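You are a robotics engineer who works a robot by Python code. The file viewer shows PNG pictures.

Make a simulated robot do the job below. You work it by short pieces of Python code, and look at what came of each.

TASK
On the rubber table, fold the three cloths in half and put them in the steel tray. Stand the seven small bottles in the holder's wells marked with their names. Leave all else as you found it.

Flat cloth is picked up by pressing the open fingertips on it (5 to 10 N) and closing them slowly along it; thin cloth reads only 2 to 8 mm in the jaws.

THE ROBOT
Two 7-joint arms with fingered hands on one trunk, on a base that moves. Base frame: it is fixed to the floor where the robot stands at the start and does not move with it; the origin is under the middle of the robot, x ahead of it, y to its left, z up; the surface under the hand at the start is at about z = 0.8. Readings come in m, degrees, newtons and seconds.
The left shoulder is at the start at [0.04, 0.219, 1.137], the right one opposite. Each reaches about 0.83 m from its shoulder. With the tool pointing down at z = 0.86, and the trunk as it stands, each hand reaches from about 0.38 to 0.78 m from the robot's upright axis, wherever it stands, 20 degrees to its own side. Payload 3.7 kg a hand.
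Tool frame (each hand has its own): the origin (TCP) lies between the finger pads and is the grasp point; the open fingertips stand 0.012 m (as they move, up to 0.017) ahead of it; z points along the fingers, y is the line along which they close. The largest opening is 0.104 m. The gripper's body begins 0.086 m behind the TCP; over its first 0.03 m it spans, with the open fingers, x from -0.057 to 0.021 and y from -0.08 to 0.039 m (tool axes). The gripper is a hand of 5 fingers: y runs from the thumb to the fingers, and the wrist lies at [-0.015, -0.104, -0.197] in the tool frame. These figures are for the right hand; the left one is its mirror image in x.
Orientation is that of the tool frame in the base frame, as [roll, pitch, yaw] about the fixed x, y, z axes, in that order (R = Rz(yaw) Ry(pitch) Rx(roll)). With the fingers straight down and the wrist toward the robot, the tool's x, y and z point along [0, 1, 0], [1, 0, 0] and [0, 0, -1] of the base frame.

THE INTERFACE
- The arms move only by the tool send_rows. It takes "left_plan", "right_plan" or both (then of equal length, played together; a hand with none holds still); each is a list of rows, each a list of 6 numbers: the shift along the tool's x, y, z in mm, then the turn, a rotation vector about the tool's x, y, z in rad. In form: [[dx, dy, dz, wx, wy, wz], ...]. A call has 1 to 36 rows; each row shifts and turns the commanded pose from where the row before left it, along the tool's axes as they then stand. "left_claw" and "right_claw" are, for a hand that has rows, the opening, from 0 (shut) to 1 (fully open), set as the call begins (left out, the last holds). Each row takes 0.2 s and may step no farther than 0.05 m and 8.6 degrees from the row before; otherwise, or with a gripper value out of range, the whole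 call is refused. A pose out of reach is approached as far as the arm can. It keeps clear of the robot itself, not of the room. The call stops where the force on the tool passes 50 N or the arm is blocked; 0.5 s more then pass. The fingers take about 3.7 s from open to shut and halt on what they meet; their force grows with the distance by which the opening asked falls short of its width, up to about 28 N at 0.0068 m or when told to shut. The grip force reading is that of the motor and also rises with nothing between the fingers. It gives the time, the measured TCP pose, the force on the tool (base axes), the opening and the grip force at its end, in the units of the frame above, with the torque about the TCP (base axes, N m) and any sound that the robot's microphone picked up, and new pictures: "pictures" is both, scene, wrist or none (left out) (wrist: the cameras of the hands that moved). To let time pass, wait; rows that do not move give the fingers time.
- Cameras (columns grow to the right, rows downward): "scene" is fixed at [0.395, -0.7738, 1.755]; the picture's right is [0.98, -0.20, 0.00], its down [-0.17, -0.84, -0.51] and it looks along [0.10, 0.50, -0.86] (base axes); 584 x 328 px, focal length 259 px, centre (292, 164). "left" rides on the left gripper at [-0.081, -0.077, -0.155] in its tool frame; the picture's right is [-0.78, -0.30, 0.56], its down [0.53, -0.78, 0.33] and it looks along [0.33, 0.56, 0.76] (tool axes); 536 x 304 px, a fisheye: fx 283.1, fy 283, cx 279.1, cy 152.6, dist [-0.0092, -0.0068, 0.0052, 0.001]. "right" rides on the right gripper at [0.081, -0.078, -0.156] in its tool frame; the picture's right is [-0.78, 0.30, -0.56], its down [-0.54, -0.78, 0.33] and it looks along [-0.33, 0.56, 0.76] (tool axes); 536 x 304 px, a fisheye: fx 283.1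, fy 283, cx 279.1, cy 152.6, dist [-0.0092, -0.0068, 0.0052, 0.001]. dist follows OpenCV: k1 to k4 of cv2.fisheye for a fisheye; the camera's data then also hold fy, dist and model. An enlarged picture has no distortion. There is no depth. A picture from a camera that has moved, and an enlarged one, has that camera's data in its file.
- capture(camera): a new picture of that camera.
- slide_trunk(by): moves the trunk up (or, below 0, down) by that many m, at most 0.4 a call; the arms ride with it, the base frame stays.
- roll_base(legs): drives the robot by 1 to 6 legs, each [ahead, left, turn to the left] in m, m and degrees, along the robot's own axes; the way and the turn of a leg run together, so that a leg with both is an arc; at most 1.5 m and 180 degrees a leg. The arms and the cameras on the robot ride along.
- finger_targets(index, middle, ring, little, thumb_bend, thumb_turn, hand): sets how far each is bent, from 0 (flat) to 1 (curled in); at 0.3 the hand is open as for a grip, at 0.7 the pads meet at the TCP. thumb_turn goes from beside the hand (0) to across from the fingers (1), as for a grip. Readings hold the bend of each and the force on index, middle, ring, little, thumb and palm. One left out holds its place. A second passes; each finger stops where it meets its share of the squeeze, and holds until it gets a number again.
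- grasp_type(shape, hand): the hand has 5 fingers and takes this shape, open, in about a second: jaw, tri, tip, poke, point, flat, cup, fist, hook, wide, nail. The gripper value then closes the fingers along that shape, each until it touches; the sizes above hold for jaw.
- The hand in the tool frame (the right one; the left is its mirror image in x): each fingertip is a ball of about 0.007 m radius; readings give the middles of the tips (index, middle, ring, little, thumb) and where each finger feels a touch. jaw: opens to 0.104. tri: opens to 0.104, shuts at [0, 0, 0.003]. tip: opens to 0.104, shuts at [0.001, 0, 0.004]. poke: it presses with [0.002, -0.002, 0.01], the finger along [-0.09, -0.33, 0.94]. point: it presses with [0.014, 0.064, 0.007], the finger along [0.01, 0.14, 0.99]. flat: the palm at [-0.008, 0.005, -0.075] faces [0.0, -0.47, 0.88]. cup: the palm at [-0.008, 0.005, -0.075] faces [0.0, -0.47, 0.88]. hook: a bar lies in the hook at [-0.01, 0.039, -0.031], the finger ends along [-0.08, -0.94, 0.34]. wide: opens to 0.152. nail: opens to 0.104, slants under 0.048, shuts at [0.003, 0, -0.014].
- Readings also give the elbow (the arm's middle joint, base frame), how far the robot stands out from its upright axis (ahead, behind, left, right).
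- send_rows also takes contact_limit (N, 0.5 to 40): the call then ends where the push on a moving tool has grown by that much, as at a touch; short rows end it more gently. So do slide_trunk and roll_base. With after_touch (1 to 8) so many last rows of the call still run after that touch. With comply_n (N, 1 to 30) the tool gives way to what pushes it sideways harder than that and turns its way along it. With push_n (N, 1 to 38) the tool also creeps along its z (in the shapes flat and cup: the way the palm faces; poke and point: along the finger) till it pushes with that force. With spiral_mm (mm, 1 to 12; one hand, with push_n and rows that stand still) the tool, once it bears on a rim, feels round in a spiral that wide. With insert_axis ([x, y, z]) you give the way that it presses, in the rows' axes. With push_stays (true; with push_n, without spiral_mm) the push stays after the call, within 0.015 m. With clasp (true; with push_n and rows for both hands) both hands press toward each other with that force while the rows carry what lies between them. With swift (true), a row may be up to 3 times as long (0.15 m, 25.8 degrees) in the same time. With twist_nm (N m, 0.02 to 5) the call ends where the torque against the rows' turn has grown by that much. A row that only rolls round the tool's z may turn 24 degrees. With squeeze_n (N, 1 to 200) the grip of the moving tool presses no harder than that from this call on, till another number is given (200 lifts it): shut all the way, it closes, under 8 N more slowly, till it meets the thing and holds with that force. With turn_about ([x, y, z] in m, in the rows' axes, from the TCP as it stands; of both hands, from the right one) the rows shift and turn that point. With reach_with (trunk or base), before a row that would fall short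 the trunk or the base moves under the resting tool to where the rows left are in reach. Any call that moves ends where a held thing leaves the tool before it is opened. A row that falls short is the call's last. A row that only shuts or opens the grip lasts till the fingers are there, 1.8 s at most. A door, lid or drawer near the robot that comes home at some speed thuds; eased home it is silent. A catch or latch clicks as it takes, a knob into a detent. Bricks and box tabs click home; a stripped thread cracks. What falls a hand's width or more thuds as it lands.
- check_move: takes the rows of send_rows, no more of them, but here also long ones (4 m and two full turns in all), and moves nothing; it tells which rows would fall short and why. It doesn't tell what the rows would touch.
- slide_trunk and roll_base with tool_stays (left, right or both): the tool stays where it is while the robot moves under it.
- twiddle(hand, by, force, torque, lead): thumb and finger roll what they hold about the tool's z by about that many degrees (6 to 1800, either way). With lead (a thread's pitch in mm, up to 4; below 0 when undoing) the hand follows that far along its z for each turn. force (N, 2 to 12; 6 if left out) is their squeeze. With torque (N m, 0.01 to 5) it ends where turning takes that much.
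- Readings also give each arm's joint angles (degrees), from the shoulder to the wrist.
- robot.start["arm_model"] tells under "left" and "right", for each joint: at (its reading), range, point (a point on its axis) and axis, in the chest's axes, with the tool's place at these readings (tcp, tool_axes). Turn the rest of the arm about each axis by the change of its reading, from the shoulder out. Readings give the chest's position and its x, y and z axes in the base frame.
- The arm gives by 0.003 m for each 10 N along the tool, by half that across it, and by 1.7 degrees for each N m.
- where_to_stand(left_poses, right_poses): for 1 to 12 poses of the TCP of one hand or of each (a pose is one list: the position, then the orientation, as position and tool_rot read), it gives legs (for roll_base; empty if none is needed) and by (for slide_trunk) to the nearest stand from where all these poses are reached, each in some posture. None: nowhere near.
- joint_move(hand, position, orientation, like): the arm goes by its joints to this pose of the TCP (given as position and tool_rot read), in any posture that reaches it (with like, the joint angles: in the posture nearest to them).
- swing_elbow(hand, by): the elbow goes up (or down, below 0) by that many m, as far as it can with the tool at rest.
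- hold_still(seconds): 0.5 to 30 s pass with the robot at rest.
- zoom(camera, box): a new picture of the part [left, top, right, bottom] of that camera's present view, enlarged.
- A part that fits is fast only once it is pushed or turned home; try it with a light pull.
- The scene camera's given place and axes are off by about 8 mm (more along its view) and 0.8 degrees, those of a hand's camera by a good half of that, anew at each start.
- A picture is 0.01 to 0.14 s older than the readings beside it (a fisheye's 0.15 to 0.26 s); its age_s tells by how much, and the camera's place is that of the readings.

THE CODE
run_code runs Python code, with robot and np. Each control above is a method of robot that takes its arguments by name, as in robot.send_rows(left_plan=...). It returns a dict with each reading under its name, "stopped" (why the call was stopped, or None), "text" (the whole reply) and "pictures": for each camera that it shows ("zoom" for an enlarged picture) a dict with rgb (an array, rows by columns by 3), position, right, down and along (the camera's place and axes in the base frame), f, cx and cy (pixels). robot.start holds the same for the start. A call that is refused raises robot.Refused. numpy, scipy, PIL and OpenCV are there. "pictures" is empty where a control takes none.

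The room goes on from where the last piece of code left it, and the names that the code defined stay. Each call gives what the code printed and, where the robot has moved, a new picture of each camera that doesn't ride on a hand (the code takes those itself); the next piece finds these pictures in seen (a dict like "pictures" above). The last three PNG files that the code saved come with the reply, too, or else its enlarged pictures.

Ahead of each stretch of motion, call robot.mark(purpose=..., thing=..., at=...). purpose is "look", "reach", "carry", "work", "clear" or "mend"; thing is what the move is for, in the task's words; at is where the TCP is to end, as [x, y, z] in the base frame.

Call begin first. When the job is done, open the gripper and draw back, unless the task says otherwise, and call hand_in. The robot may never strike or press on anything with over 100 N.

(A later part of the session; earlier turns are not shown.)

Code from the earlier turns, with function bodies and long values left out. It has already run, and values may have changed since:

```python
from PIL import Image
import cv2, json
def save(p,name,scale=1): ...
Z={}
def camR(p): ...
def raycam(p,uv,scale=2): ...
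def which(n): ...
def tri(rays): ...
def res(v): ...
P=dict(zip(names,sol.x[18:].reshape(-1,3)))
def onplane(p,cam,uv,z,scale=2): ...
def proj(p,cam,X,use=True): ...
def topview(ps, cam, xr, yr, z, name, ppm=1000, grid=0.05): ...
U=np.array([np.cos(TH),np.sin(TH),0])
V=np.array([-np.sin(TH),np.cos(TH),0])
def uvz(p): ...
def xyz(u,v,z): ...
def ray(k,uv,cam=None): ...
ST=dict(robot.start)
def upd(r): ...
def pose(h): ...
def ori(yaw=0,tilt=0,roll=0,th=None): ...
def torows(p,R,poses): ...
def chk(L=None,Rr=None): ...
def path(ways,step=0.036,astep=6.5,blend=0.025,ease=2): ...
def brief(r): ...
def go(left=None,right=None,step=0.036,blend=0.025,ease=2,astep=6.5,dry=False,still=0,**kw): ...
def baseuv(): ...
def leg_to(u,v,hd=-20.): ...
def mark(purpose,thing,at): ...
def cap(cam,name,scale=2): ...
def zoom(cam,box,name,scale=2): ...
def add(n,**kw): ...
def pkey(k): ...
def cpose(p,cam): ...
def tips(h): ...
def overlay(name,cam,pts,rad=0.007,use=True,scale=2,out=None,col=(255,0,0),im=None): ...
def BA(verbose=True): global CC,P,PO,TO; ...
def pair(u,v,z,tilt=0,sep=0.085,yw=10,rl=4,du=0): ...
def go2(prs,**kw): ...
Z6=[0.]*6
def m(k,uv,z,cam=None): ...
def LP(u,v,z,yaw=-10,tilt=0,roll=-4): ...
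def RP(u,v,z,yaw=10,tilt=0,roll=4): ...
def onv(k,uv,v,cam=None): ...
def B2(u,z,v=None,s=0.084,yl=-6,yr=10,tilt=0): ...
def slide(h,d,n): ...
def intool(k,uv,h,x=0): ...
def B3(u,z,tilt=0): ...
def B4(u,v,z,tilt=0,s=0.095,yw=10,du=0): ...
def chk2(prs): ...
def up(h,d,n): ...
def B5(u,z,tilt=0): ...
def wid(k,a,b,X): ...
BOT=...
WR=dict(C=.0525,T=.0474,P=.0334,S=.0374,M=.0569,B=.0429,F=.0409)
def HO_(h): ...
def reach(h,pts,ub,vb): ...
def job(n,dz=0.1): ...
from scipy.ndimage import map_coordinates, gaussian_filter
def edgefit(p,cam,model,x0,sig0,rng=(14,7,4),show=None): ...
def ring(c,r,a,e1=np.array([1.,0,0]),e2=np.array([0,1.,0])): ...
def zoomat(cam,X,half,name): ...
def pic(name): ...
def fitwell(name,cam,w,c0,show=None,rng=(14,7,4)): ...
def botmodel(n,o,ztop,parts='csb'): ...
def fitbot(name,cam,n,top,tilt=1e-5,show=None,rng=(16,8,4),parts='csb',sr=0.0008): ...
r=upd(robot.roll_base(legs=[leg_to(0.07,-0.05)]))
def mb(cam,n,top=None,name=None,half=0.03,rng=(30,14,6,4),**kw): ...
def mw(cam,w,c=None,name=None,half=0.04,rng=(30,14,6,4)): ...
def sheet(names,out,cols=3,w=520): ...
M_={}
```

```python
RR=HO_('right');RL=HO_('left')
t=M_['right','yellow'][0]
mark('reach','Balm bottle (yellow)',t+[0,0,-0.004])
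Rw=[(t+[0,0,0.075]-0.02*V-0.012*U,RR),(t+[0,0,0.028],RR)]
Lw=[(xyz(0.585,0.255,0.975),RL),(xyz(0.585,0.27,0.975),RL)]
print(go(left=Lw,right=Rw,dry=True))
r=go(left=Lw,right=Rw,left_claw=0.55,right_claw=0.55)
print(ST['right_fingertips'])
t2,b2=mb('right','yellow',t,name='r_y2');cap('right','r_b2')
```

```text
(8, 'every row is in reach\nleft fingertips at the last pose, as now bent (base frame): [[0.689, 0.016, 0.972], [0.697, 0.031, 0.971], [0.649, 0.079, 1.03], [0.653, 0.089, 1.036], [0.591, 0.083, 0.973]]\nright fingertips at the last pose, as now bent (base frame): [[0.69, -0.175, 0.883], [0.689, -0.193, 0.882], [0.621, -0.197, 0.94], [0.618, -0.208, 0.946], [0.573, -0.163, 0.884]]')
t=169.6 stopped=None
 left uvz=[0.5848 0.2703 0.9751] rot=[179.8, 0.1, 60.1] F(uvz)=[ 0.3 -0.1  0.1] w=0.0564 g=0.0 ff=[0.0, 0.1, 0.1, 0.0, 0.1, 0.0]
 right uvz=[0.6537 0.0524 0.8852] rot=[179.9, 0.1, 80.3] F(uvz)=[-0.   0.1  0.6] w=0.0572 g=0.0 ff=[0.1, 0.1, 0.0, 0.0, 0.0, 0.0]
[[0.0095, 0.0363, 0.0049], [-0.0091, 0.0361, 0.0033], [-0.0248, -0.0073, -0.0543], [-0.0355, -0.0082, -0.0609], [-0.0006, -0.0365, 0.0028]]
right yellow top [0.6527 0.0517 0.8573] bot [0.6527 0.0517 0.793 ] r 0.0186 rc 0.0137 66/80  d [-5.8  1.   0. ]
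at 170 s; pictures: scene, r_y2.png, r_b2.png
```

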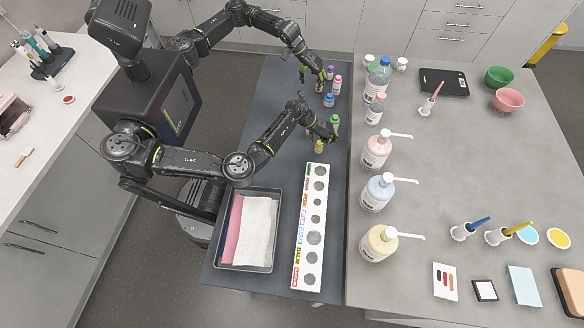

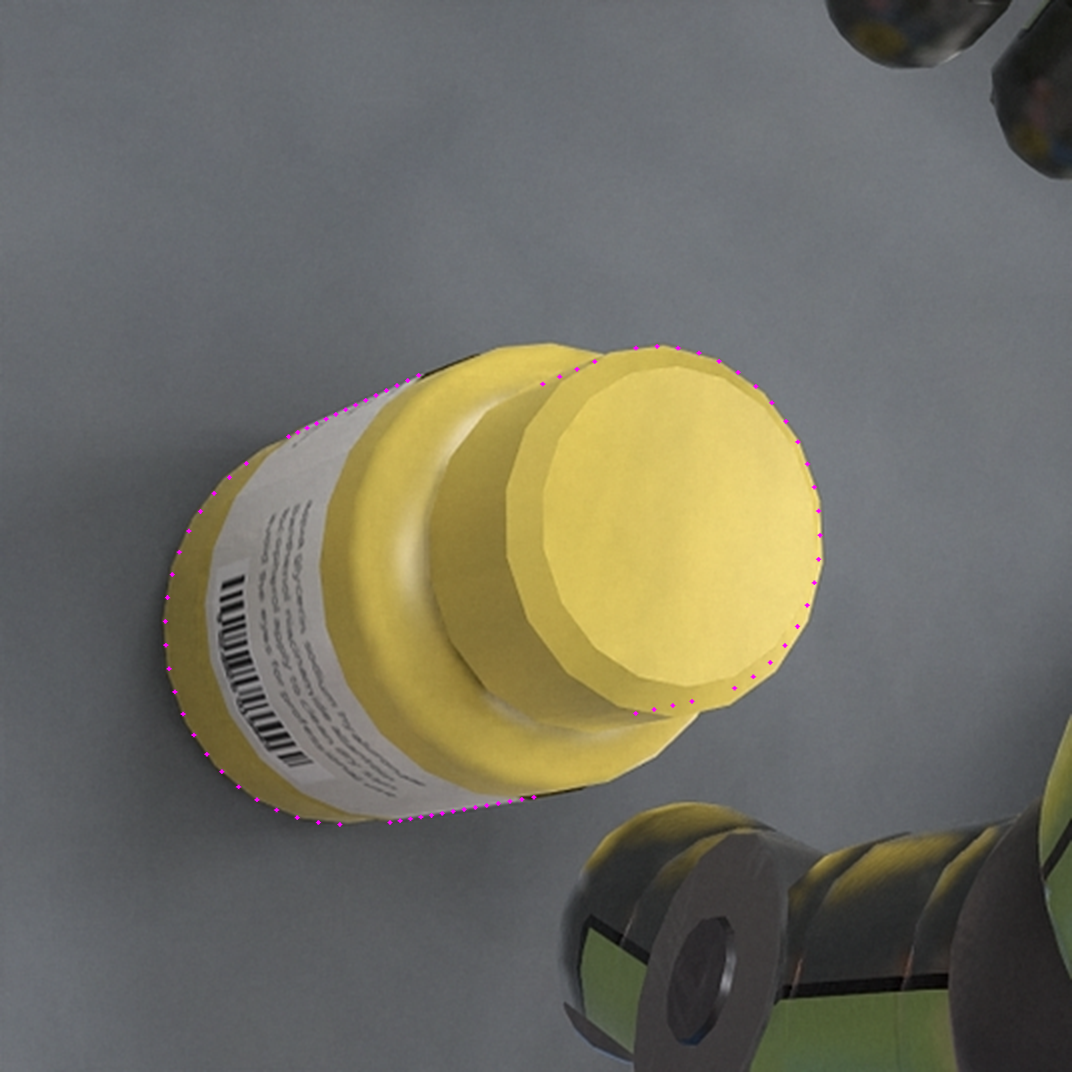

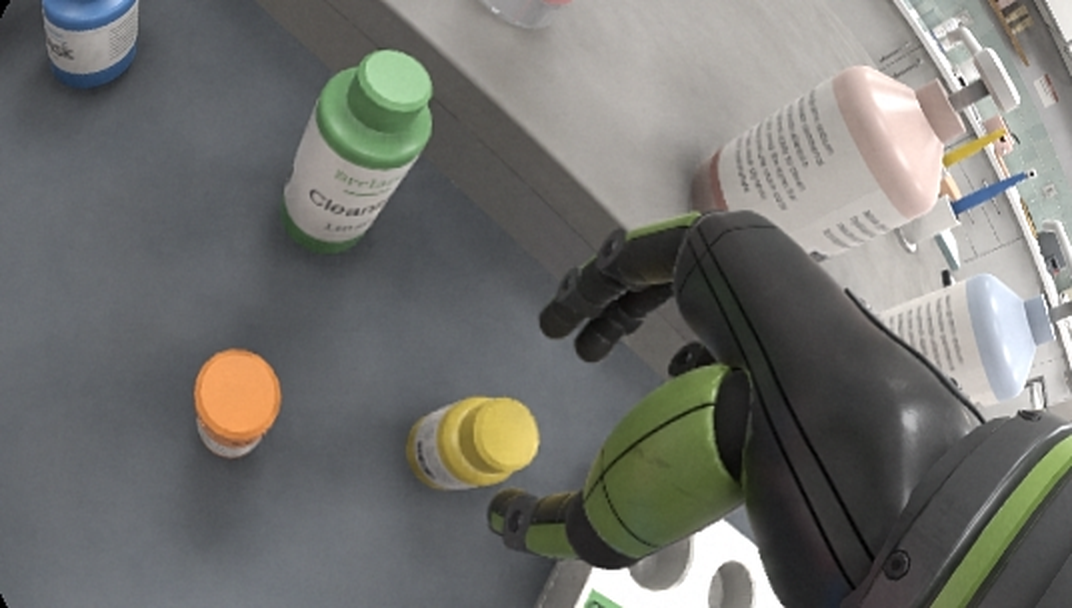

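```python
print(brief(ST))
# triangulate yellow's top face from the two right-hand views; orange and green likewise
a=np.linspace(0,2*np.pi,40,endpoint=False)
t3,_=mb('right','orange',M_['right','orange'][0],name='r_o2',sr=1e-4,rng=(20,10,4))
t4,_=mb('right','green',P['green']+M_['right','yellow'][0]-P['yellow'],name='r_g2',sr=1e-4,rng=(20,10,4))
print('tri yellow',uvz(tri([ray('r_yellow',(355*1072/700,282*1072/700)),ray('r_y2',(678,526))])).round(4))
# cap side lower edge, shoulder edge
o,_=cpose(Z['r_y2'],'right');e=o-t2;e[2]=0;e/=np.linalg.norm(e)
for r_,dz in((.0118,0),(.0137,.002),(.0137,.012),(.0137,.014),(.0137,.016),(.0137,.018),(.0184,.018),(.0184,.022)):
    print(r_,dz,(proj(Z['r_y2'],'right',t2+r_*e-[0,0,dz])*2).round(0))
sheet(['r_o2','r_g2'],'sh1',2,600)
```

```text
t=169.6 stopped=None
 left uvz=[0.5848 0.2703 0.9751] rot=[179.8, 0.1, 60.1] F(uvz)=[ 0.3 -0.1  0.1] w=0.0564 g=0.0 ff=[0.0, 0.1, 0.1, 0.0, 0.1, 0.0]
 right uvz=[0.6537 0.0524 0.8852] rot=[179.9, 0.1, 80.3] F(uvz)=[-0.   0.1  0.6] w=0.0572 g=0.0 ff=[0.1, 0.1, 0.0, 0.0, 0.0, 0.0]
right orange top [0.5977 0.1346 0.867 ] bot [0.5977 0.1346 0.793 ] r 0.0137 rc 0.0136 52/80  d [-7.   1.2  0. ]
right green top [0.7065 0.1703 0.8976] bot [0.7065 0.1703 0.793 ] r 0.0234 rc 0.0141 67/80  d [-4.2  2.1  0. ]
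tri yellow [0.6513 0.0523 0.8598]
0.0118 0 [[549. 559.]]
0.0137 0.002 [[515. 570.]]
0.0137 0.012 [[458. 588.]]
0.0137 0.014 [[447. 592.]]
0.0137 0.016 [[436. 595.]]
0.0137 0.018 [[425. 599.]]
0.0184 0.018 [[372. 616.]]
0.0184 0.022 [[352. 622.]]
at 170 s; pictures: r_o2.png, r_g2.png, sh1.png
```

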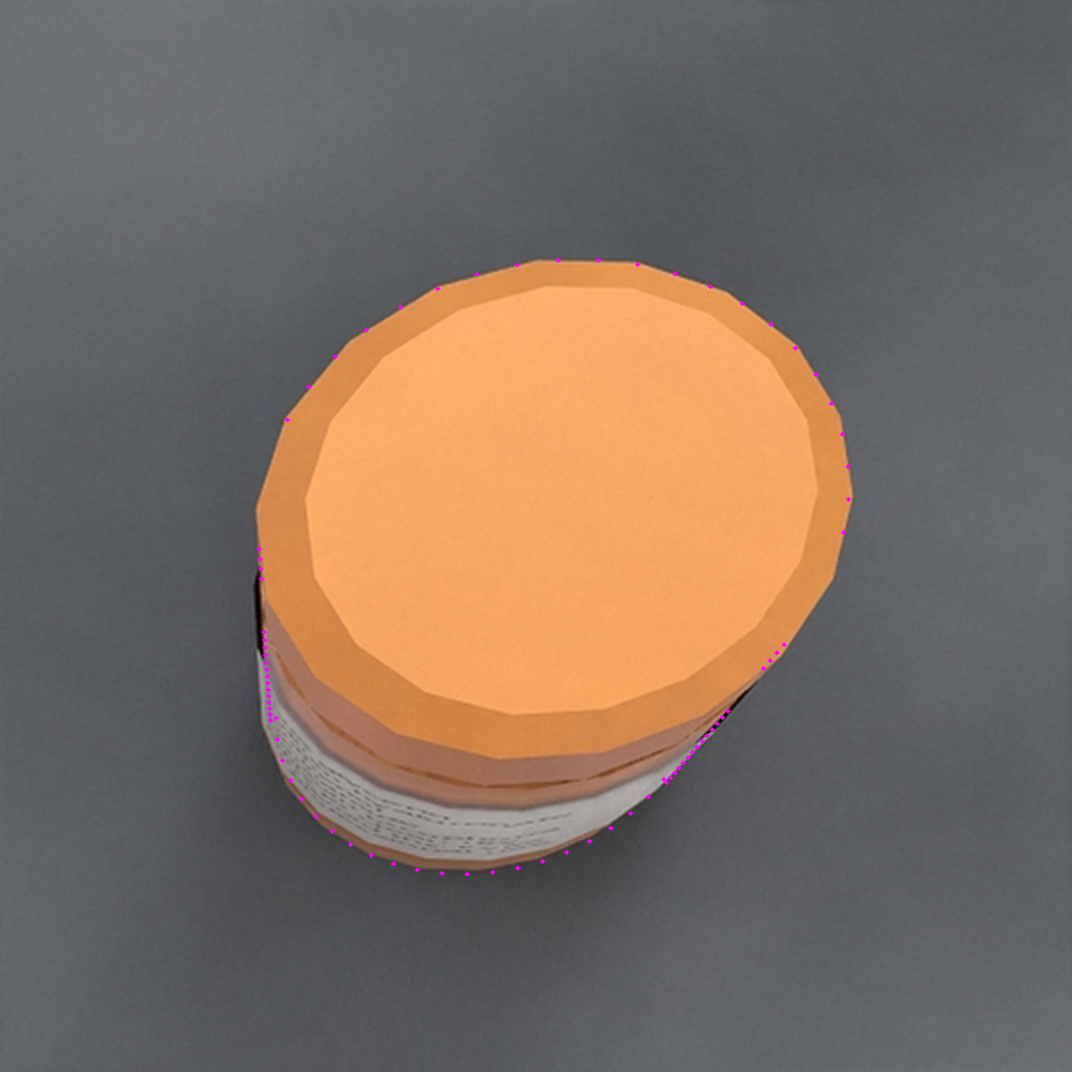

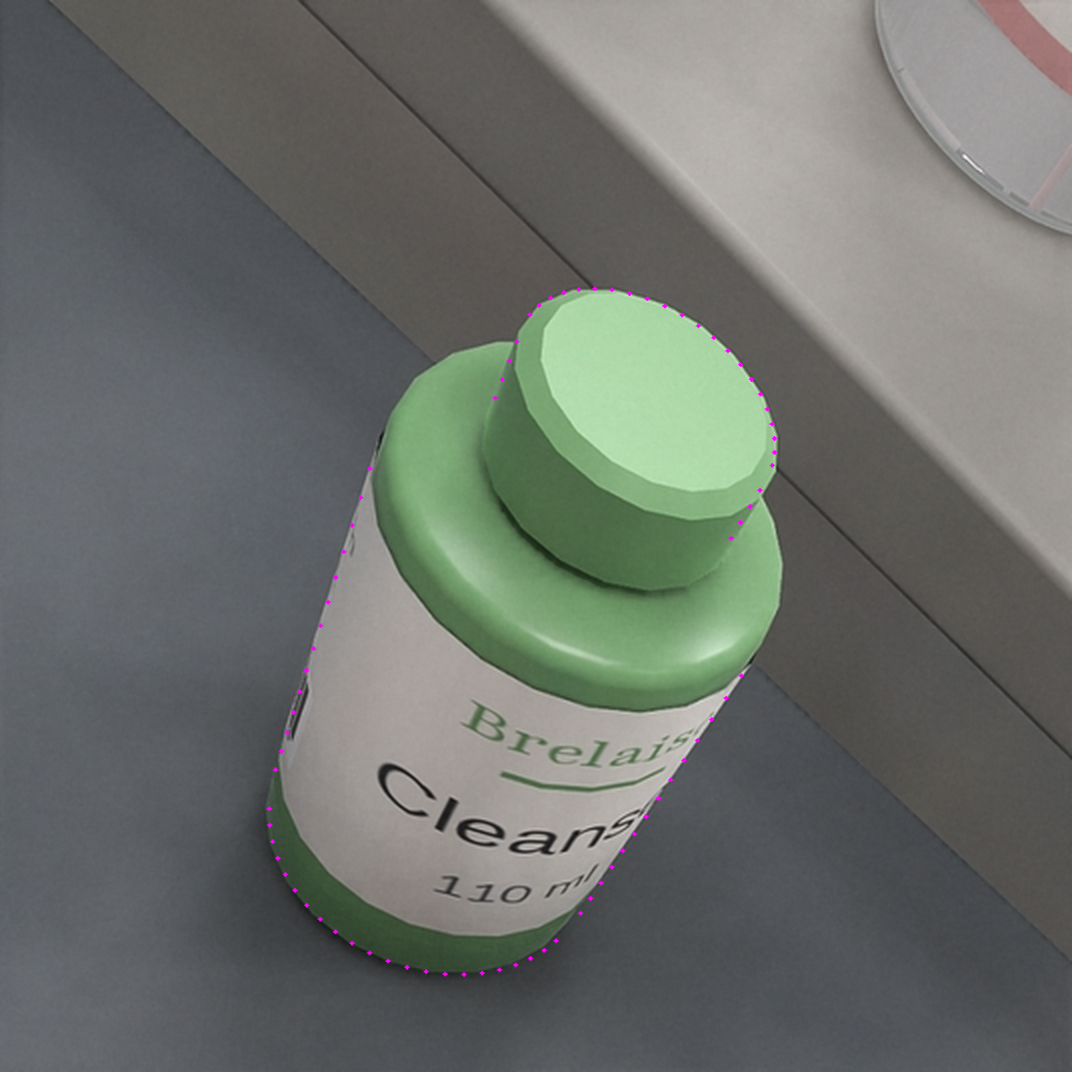

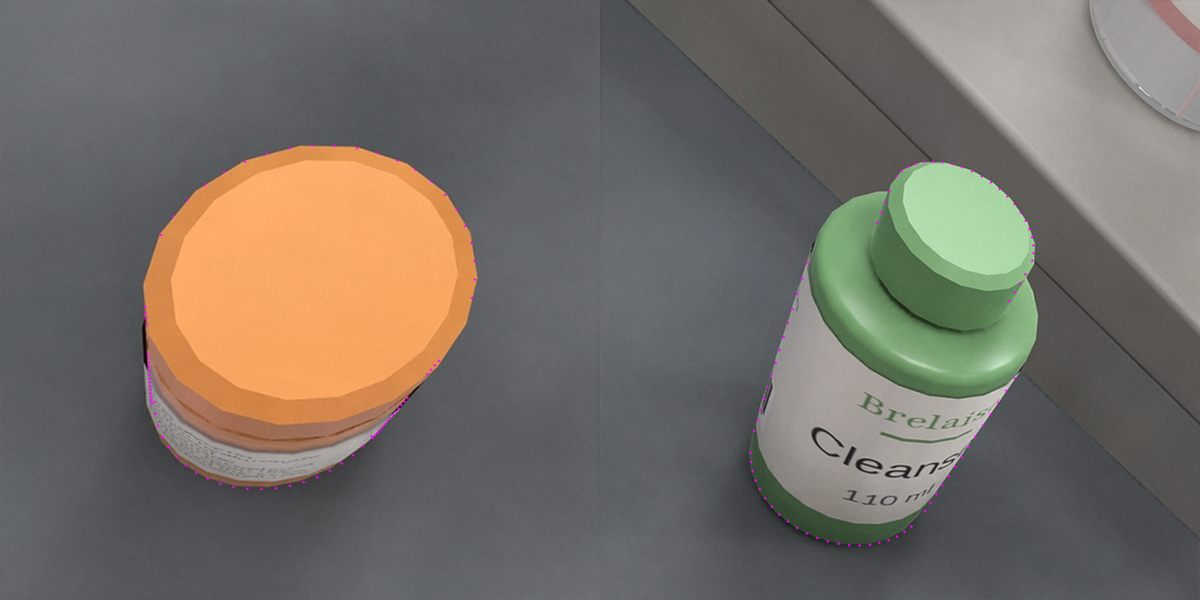

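```python
g=xyz(0.6522,0.052,0.8545)
mark('reach','Balm bottle (yellow)',g)
r=go(right=[(g,RR)],ease=1.5)
r=upd(robot.send_rows(right_plan=[Z6],right_claw=0.0,squeeze_n=10));print(brief(r));print(r['right_fingertips'],r.get('right_touch'))
t5,b5=mb('right','yellow',t2,name='r_y3',tilt=0.002,sr=1e-4,rng=(20,10,4));cap('right','r_b3')
```

```text
t=170.4 stopped=None
 left uvz=[0.5849 0.27   0.9751] rot=[179.8, 0.1, 60.1] F(uvz)=[ 0.1 -0.3  0.2] w=0.0564 g=0.2 ff=[0.1, 0.0, 0.0, 0.0, 0.0, 0.0]
 right uvz=[0.6518 0.0528 0.8551] rot=[-180.0, 0.1, 79.7] F(uvz)=[ 0.2 -0.3  0.1] w=0.0572 g=0.0 ff=[0.0, 0.0, 0.0, 0.0, 0.1, 0.0]
t=172.5 stopped=None
 left uvz=[0.5849 0.2701 0.9751] rot=[179.8, 0.1, 60.1] F(uvz)=[ 0.3 -0.2  0.1] w=0.0564 g=0.2 ff=[0.1, 0.0, 0.0, 0.1, 0.0, 0.0]
 right uvz=[0.6523 0.0525 0.8546] rot=[-180.0, 0.1, 79.7] F(uvz)=[ 0.6 -0.1  0.4] w=0.0200 g=7.2 ff=[4.3, 3.1, 0.1, 0.1, 7.0, 0.0]
[[0.009, 0.0165, 0.0042], [-0.009, 0.0164, 0.0039], [-0.0243, -0.0071, -0.0594], [-0.0362, -0.0073, -0.0654], [0.0003, -0.0212, 0.0034]] [[0.0079, 0.0114, 0.0046], [-0.005, 0.0141, 0.0112], None, None, [0.0009, -0.0151, 0.0041]]
right yellow top [0.6551 0.0522 0.8573] bot [0.6547 0.0522 0.793 ] r 0.0185 rc 0.0141 73/80  d [-3.3  1.4  0. ]
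at 172 s; pictures: scene, r_y3.png, r_b3.png
```

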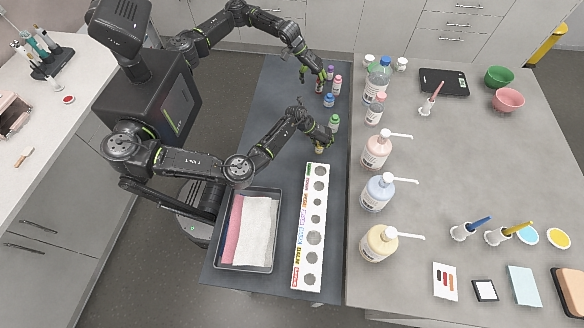

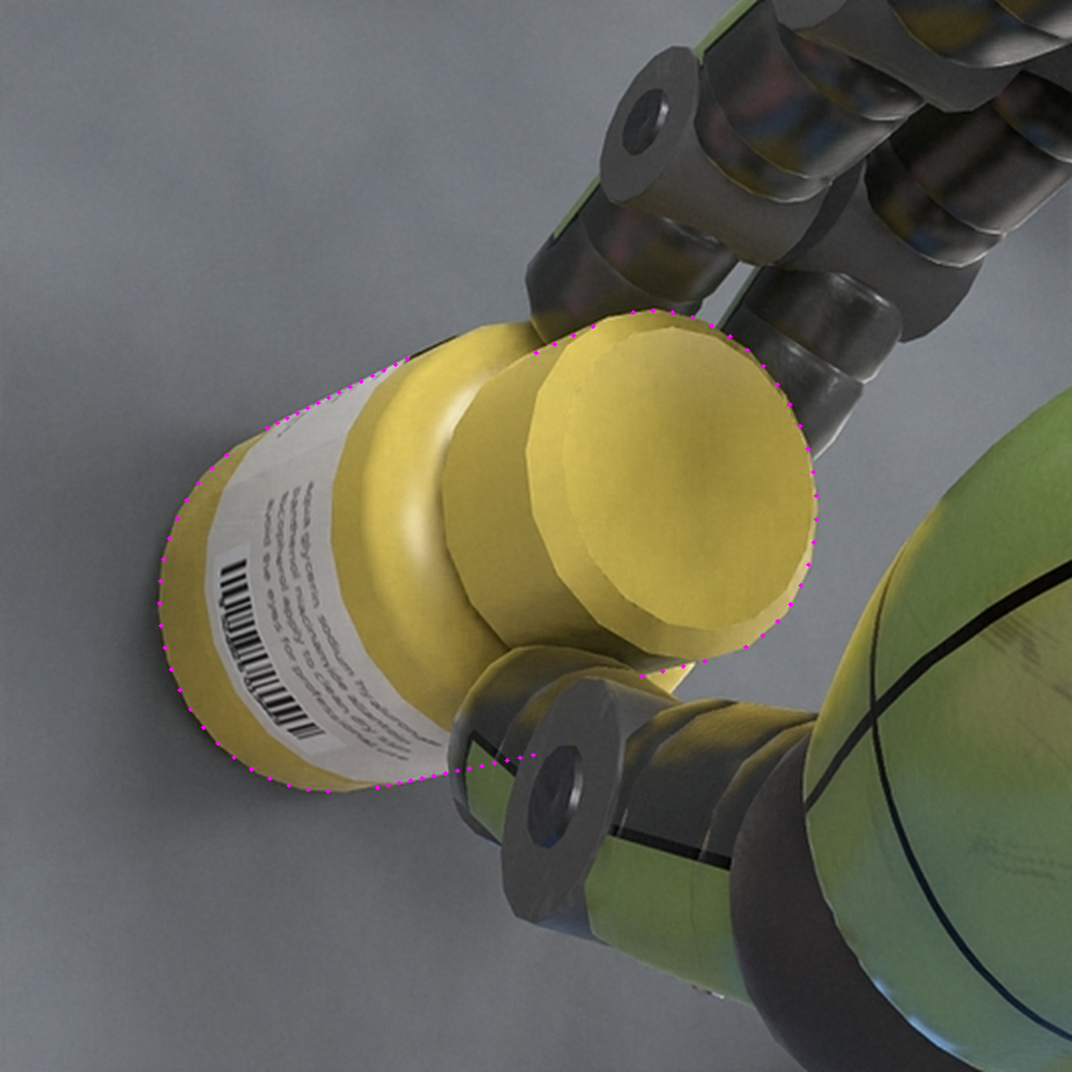

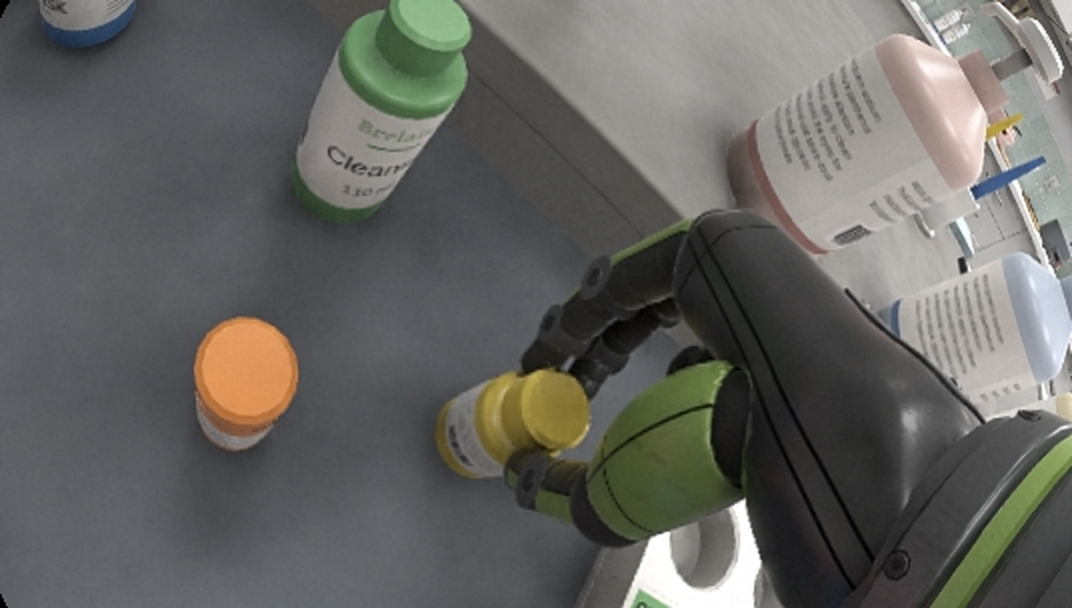

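```python
G={}  # TCP height over the bottle's foot, and the foot in tool axes as the hand camera sees it
p,R=pose('right');G['yellow']=dict(z0=p[2],foot=R.T@(b5-p),top=R.T@(t5-p))
dR=xyz(-0.0062,0.002,0)
wB=P['wellB']+dR;hov=np.r_[wB[:2]-(b5-p)[:2],p[2]+0.0315+0.028]
to=M_['left','orange'][0]
mark('carry','Balm bottle (yellow)',hov-[0,0,0.055])
Rw=[(p+[0,0,0.05],RR),(xyz(0.665,-0.08,0.928),RR),(hov+0.03*V+[0,0,0.012],RR),(hov,RR)]
Lw=[(xyz(0.585,0.268,0.974),RL),(xyz(0.593,0.225,0.96),RL),(to+0.004*V+[0,0,0.045],RL),(to+[0,0,0.03],RL)]
print(go(left=Lw,right=Rw,dry=True)[1][:100])
r=go(left=Lw,right=Rw,still=1)
cap('right','r_b4');cap('left','l_b4')
```

```text
every row is in reach
left fingertips at the last pose, as now bent (base frame): [[0.643, -0.106, 0
t=176.9 stopped=None
 left uvz=[0.6072 0.1339 0.8972] rot=[-179.7, -0.2, 60.0] F(uvz)=[ 0.3  0.  -0.1] w=0.0564 g=0.1 ff=[0.0, 0.1, 0.0, 0.0, 0.0, 0.0]
 right uvz=[ 0.6733 -0.4077  0.9118] rot=[179.9, -0.3, 79.7] F(uvz)=[-0.2  0.2 -0.3] w=0.0192 g=7.4 ff=[5.5, 3.1, 0.0, 0.1, 7.0, 0.0]
at 177 s; pictures: scene, r_b4.png, l_b4.png
```

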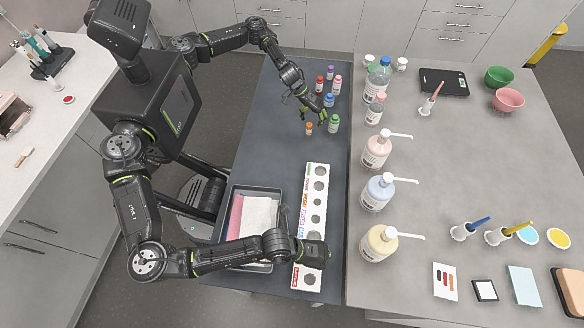

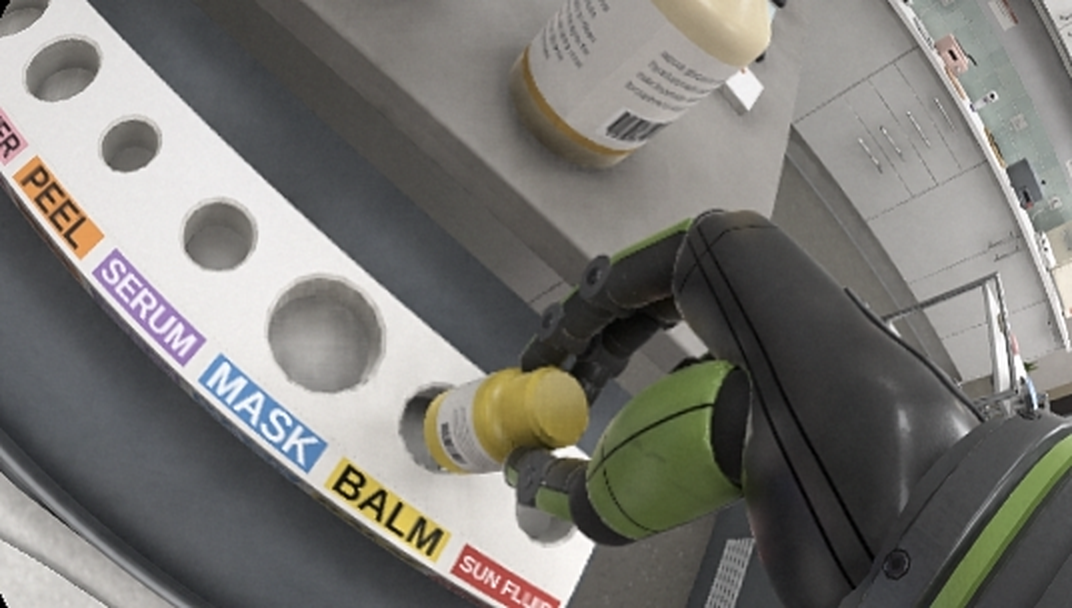

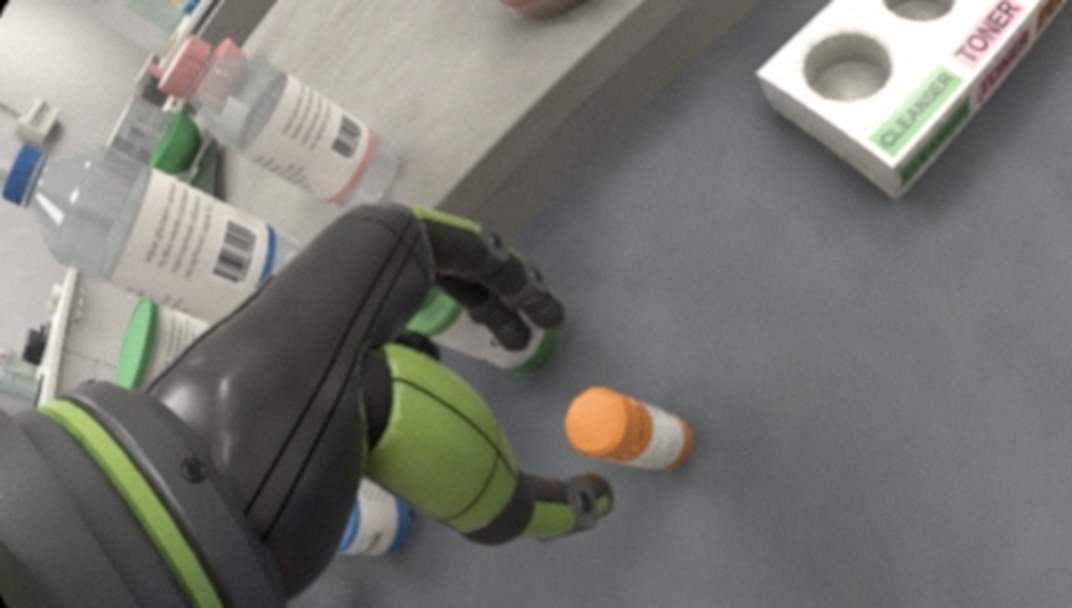

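```python
def segdist(o,X,a,b):
    ts=np.linspace(0,1,25);S=a+ts[:,None]*(b-a);d=X-o;L=np.linalg.norm(d,axis=1);d=d/L[:,None]
    w=S[None]-o;al=(w*d[:,None]).sum(2);return np.linalg.norm(w-al[...,None]*d[:,None],axis=2).min(1)
CH=0.0015
def mw2(cam,w,c,occ=None,name=None,half=0.036,rng=(24,10,5,3),arc=None,out=True):
    name=name or cam[0]+'_w'+w;zoomat(cam,c,half,name);sh=np.array(Image.open(name+'.png').convert('RGB'))
    o,_=cpose(Z[name],cam);a=np.linspace(0,2*np.pi,72,endpoint=False);ri=WR[w]/2-0.002
    X,_=ring(c,ri,a);ok=np.ones(len(a),bool)
    if occ is not None:
        t,b,r=occ;ax=(t-b)/np.linalg.norm(t-b)
        # ray against the bottle's cylinder
        for h in np.linspace(0,np.linalg.norm(t-b),20):
            cc=b+h*ax;d=X-o;s=((cc-o)@ax)/(d@ax);ok&=np.linalg.norm(o+s[:,None]*d-cc,axis=1)>r+0.0022
    a=a[ok]
    x,q=edgefit(Z[name],cam,lambda x:ring(np.array([x[0],x[1],c[2]-CH]),x[2],a),[c[0],c[1],ri],[0.01,0.01,0.0001],rng,sh)
    t=np.array([x[0],x[1],c[2]])
    for q_ in proj(Z[name],cam,ring(t,x[2]+0.002,a)[0]): cv2.circle(sh,(int(q_[0]*16),int(q_[1]*16)),12,(0,160,0),-1,cv2.LINE_AA,3)
    Image.fromarray(sh).save(name+'.png')
    print(cam,w,uvz(t).round(4),'Din %.4f'%(2*x[2]),q,' d',(uvz(t-P['well'+w])*1000).round(1));return t
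def held(h,n,name=None,rng=(40,20,10,4)):
    p,R=pose(h);top=p+R@G[n]['top'];name=name or h[0]+'_h'
    zoomat(h,np.array([top,top-[0,0,BOT[n]['H']]]),0.012+BOT[n]['r'],name);sh=np.array(Image.open(name+'.png').convert('RGB'))
    t,b,r,rc,q=fitbot(name,h,n,top,tilt=0.006,show=sh,rng=rng,sr=1e-4);Image.fromarray(sh).save(name+'.png')
    print(h,n,'top',uvz(t).round(4),'foot',uvz(b).round(4),'r %.4f'%r,q,'tilt mm',(uvz(b-t)[:2]*1000).round(1),'deg',np.degrees(uvz(b-t)[:2]/BOT[n]['H']).round(1));return t,b
t6,b6=held('right','yellow')
wM_=mw2('right','M',P['wellM']+dR);wS_=mw2('right','S',P['wellS']+dR)
wB_=mw2('right','B',P['wellB']+wM_-P['wellM'],occ=(t6,b6,BOT['yellow']['r']),rng=(12,6,3))
to2,bo2=mb('left','orange',to,name='l_o2',sr=1e-4,rng=(20,10,4))
sheet(['r_wM','r_wS','l_o2','r_h'],'sh1',2,700)
```

```text
right yellow top [ 0.6754 -0.4068  0.9145] foot [ 0.6799 -0.4071  0.8502] r 0.0196 54/80 tilt mm [ 4.5 -0.3] deg [ 4.  -0.2]
right M [ 0.6773 -0.3347  0.8242] Din 0.0523 14/72  d [-3.7  6.6  0. ]
right S [ 0.6772 -0.2644  0.8246] Din 0.0329 18/72  d [-2.8  8.3  0. ]
right B [ 0.678  -0.4019  0.8245] Din 0.0388 13/40  d [-4.1  8.1  0. ]
left orange top [0.6072 0.1368 0.867 ] bot [0.6072 0.1368 0.793 ] r 0.0140 rc 0.0135 72/80  d [2.5 3.4 0. ]
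at 177 s; pictures: r_wB.png, l_o2.png, sh1.png
```

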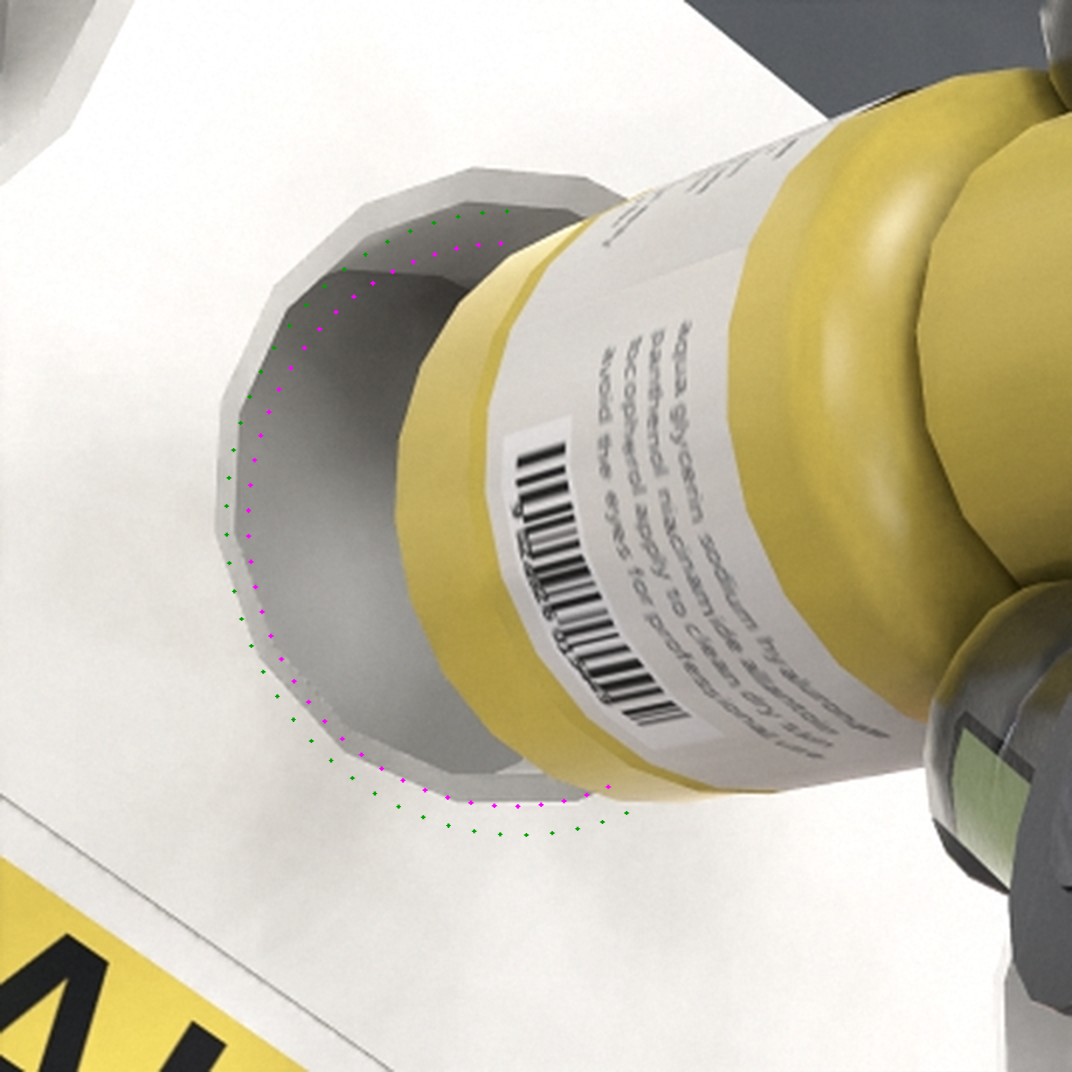

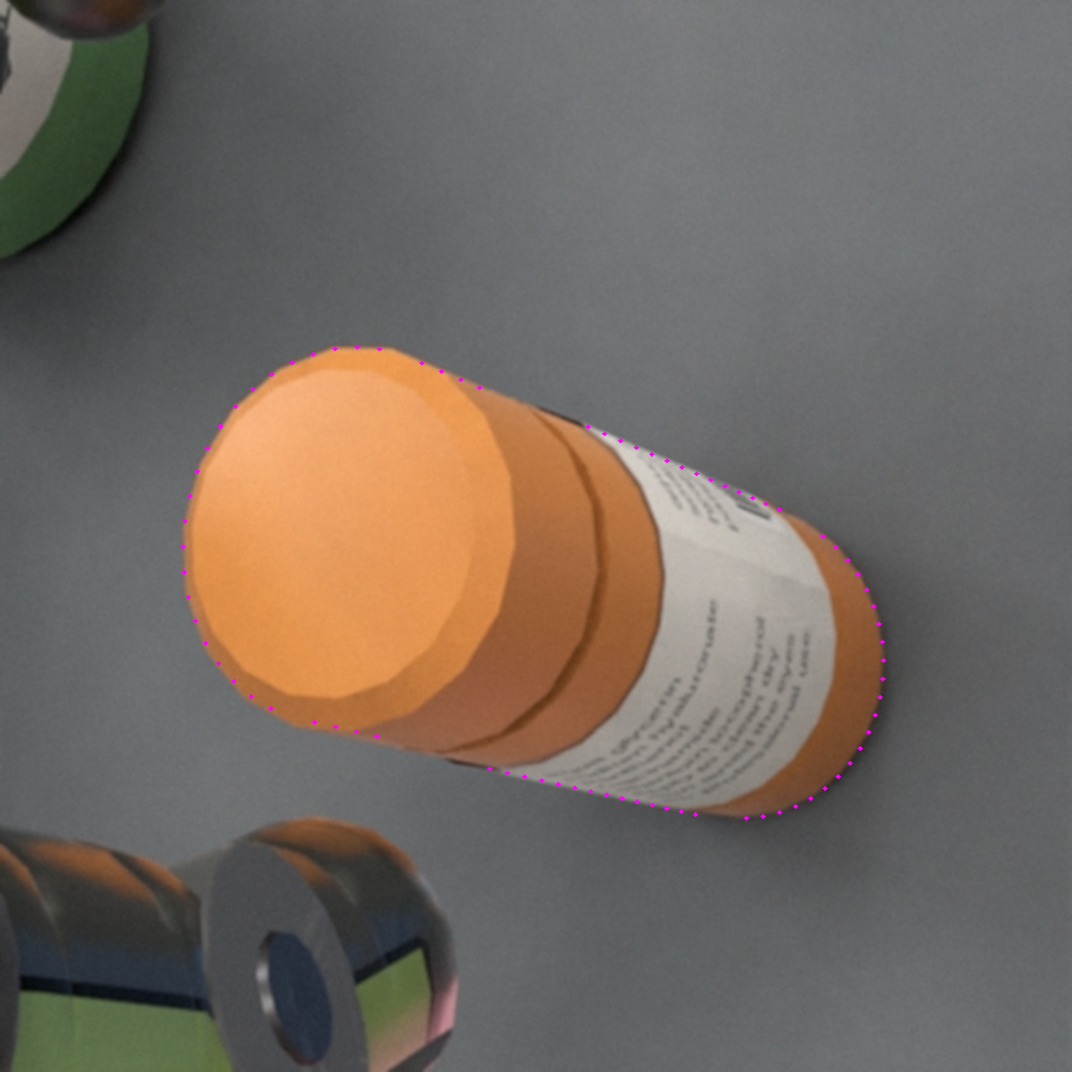

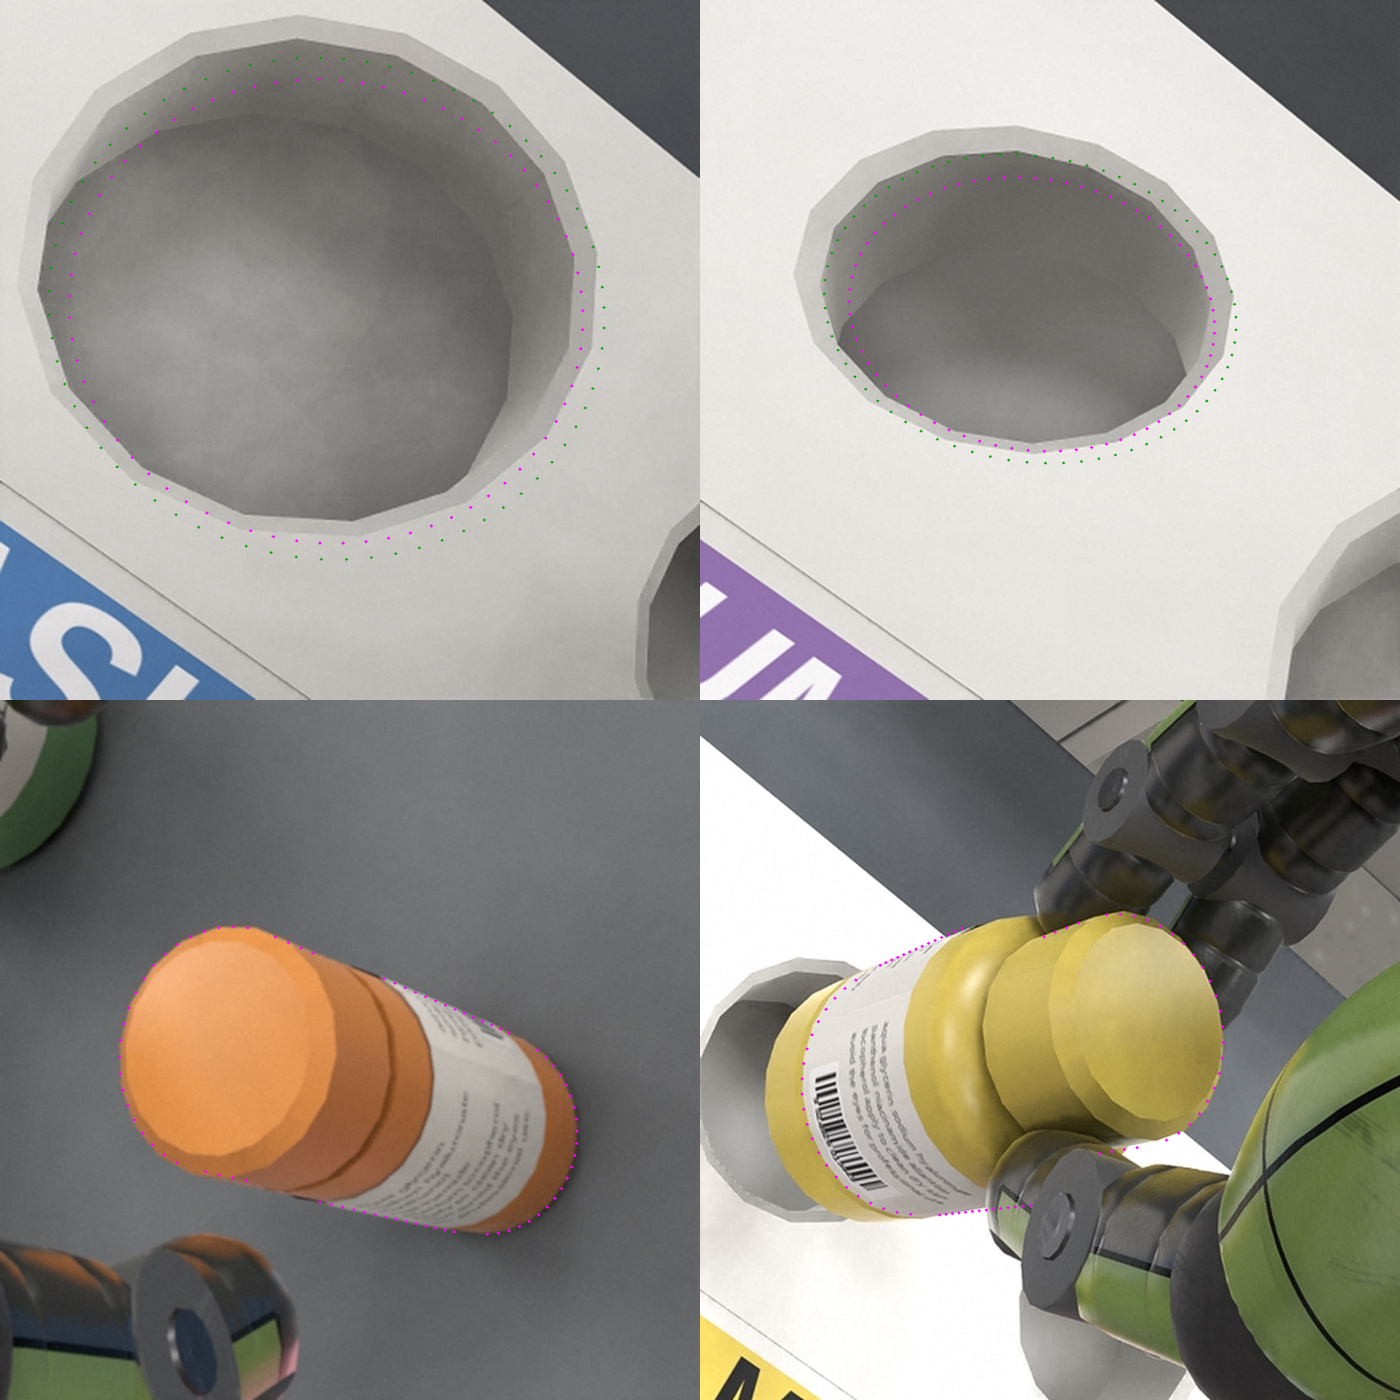

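```python
from scipy.optimize import minimize,differential_evolution
def gradmaps(p,s):
    im=np.asarray(p['rgb'],float);gx=np.stack([gaussian_filter(im[...,c],s,order=(0,1)) for c in range(3)],-1);gy=np.stack([gaussian_filter(im[...,c],s,order=(1,0)) for c in range(3)],-1);return gx*s,gy*s
def escore(p,cam,model,x,gm,clip=8):
    X,T=model(x);uv=proj(p,cam,X);t=proj(p,cam,X+1e-4*T)-uv;t/=np.linalg.norm(t,axis=1)[:,None]+1e-12
    c=[uv[:,1]-.5,uv[:,0]-.5];g=np.stack([-t[:,1]*map_coordinates(gm[0][...,k],c,order=1)+t[:,0]*map_coordinates(gm[1][...,k],c,order=1) for k in range(3)],1)
    return np.tanh(np.linalg.norm(g,axis=1)/clip).mean()
def gfit(p,cam,model,x0,span,s=2.0,seed=0):
    x0=np.array(x0,float);span=np.array(span,float);gm=gradmaps(p,s)
    r=differential_evolution(lambda y:-escore(p,cam,model,x0+y*span,gm),[(-1,1)]*len(x0),popsize=25,maxiter=50,tol=1e-4,seed=seed,polish=False)
    gm=gradmaps(p,1.2);r=minimize(lambda y:-escore(p,cam,model,x0+y*span,gm,25),r.x,method='Nelder-Mead',options=dict(xatol=1e-3,fatol=1e-5,initial_simplex=np.r_[[r.x],r.x+0.03*np.eye(len(x0))]))
    return x0+r.x*span,-r.fun
def draw(name,cam,X,col=(255,0,255)):
    sh=np.array(Image.open(name+'.png').convert('RGB'))
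    for q in proj(Z[name],cam,X): cv2.circle(sh,(int(q[0]*16),int(q[1]*16)),16,col,-1,cv2.LINE_AA,3)
    Image.fromarray(sh).save(name+'.png')
def mw3(cam,w,c,occ=None,name=None,half=None,span=0.008,fitr=True):
    name=name or cam[0]+'_w'+w;zoomat(cam,c,half or WR[w]/2+0.014,name);o,_=cpose(Z[name],cam)
    a=np.linspace(0,2*np.pi,96,endpoint=False);X,_=ring(c,WR[w]/2,a);ok=np.ones(len(a),bool)
    if occ is not None:
        t,b,r=occ;ax=(t-b)/np.linalg.norm(t-b)
        for h in np.linspace(0,np.linalg.norm(t-b),20):
            cc=b+h*ax;d=X-o;s=((cc-o)@ax)/(d@ax);ok&=np.linalg.norm(o+s[:,None]*d-cc,axis=1)>r+0.002
    a=a[ok]
    def model(x):
        A=ring(np.array([x[0],x[1],c[2]]),x[2],a);B=ring(np.array([x[0],x[1],c[2]-CH]),x[2]-0.002,a);return np.r_[A[0],B[0]],np.r_[A[1],B[1]]
    x,s=gfit(Z[name],cam,model,[c[0],c[1],WR[w]/2],[span,span,0.0015 if fitr else 1e-5]);draw(name,cam,model(x)[0]);t=np.array([x[0],x[1],c[2]])
    print(cam,w,uvz(t).round(4),'Dout %.4f (%.4f)'%(2*x[2],WR[w]),'s %.2f'%s,' d',(uvz(t-P['well'+w])*1000).round(1));return t
wM_=mw3('right','M',P['wellM']+xyz(-.003,.007,0));wS_=mw3('right','S',P['wellS']+xyz(-.003,.008,0));wP_=mw3('right','P',P['wellP']+xyz(-.003,.010,0));wT_=mw3('right','T',P['wellT']+xyz(-.003,.012,0))
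wB_=mw3('right','B',P['wellB']+xyz(-.002,.007,0),occ=(t6,b6+xyz(-.01,.005,0),BOT['yellow']['r']),span=0.005)
sheet(['r_wM','r_wS','r_wP','r_wB'],'sh1',2,700)
```

```text
right M [ 0.6789 -0.3312  0.8242] Dout 0.0583 (0.0569) s 0.56  d [-2.1 10.1  0. ]
right S [ 0.6778 -0.262   0.8246] Dout 0.0388 (0.0374) s 0.68  d [-2.2 10.7  0. ]
right P [ 0.6768 -0.1926  0.8246] Dout 0.0348 (0.0334) s 0.65  d [-2.2 11.1  0. ]
right T [ 0.6759 -0.1227  0.8245] Dout 0.0482 (0.0474) s 0.68  d [-2.1 12.2  0. ]
right B [ 0.6798 -0.4002  0.8245] Dout 0.0438 (0.0429) s 0.68  d [-2.4  9.8  0. ]
at 177 s; pictures: r_wT.png, r_wB.png, sh1.png
```

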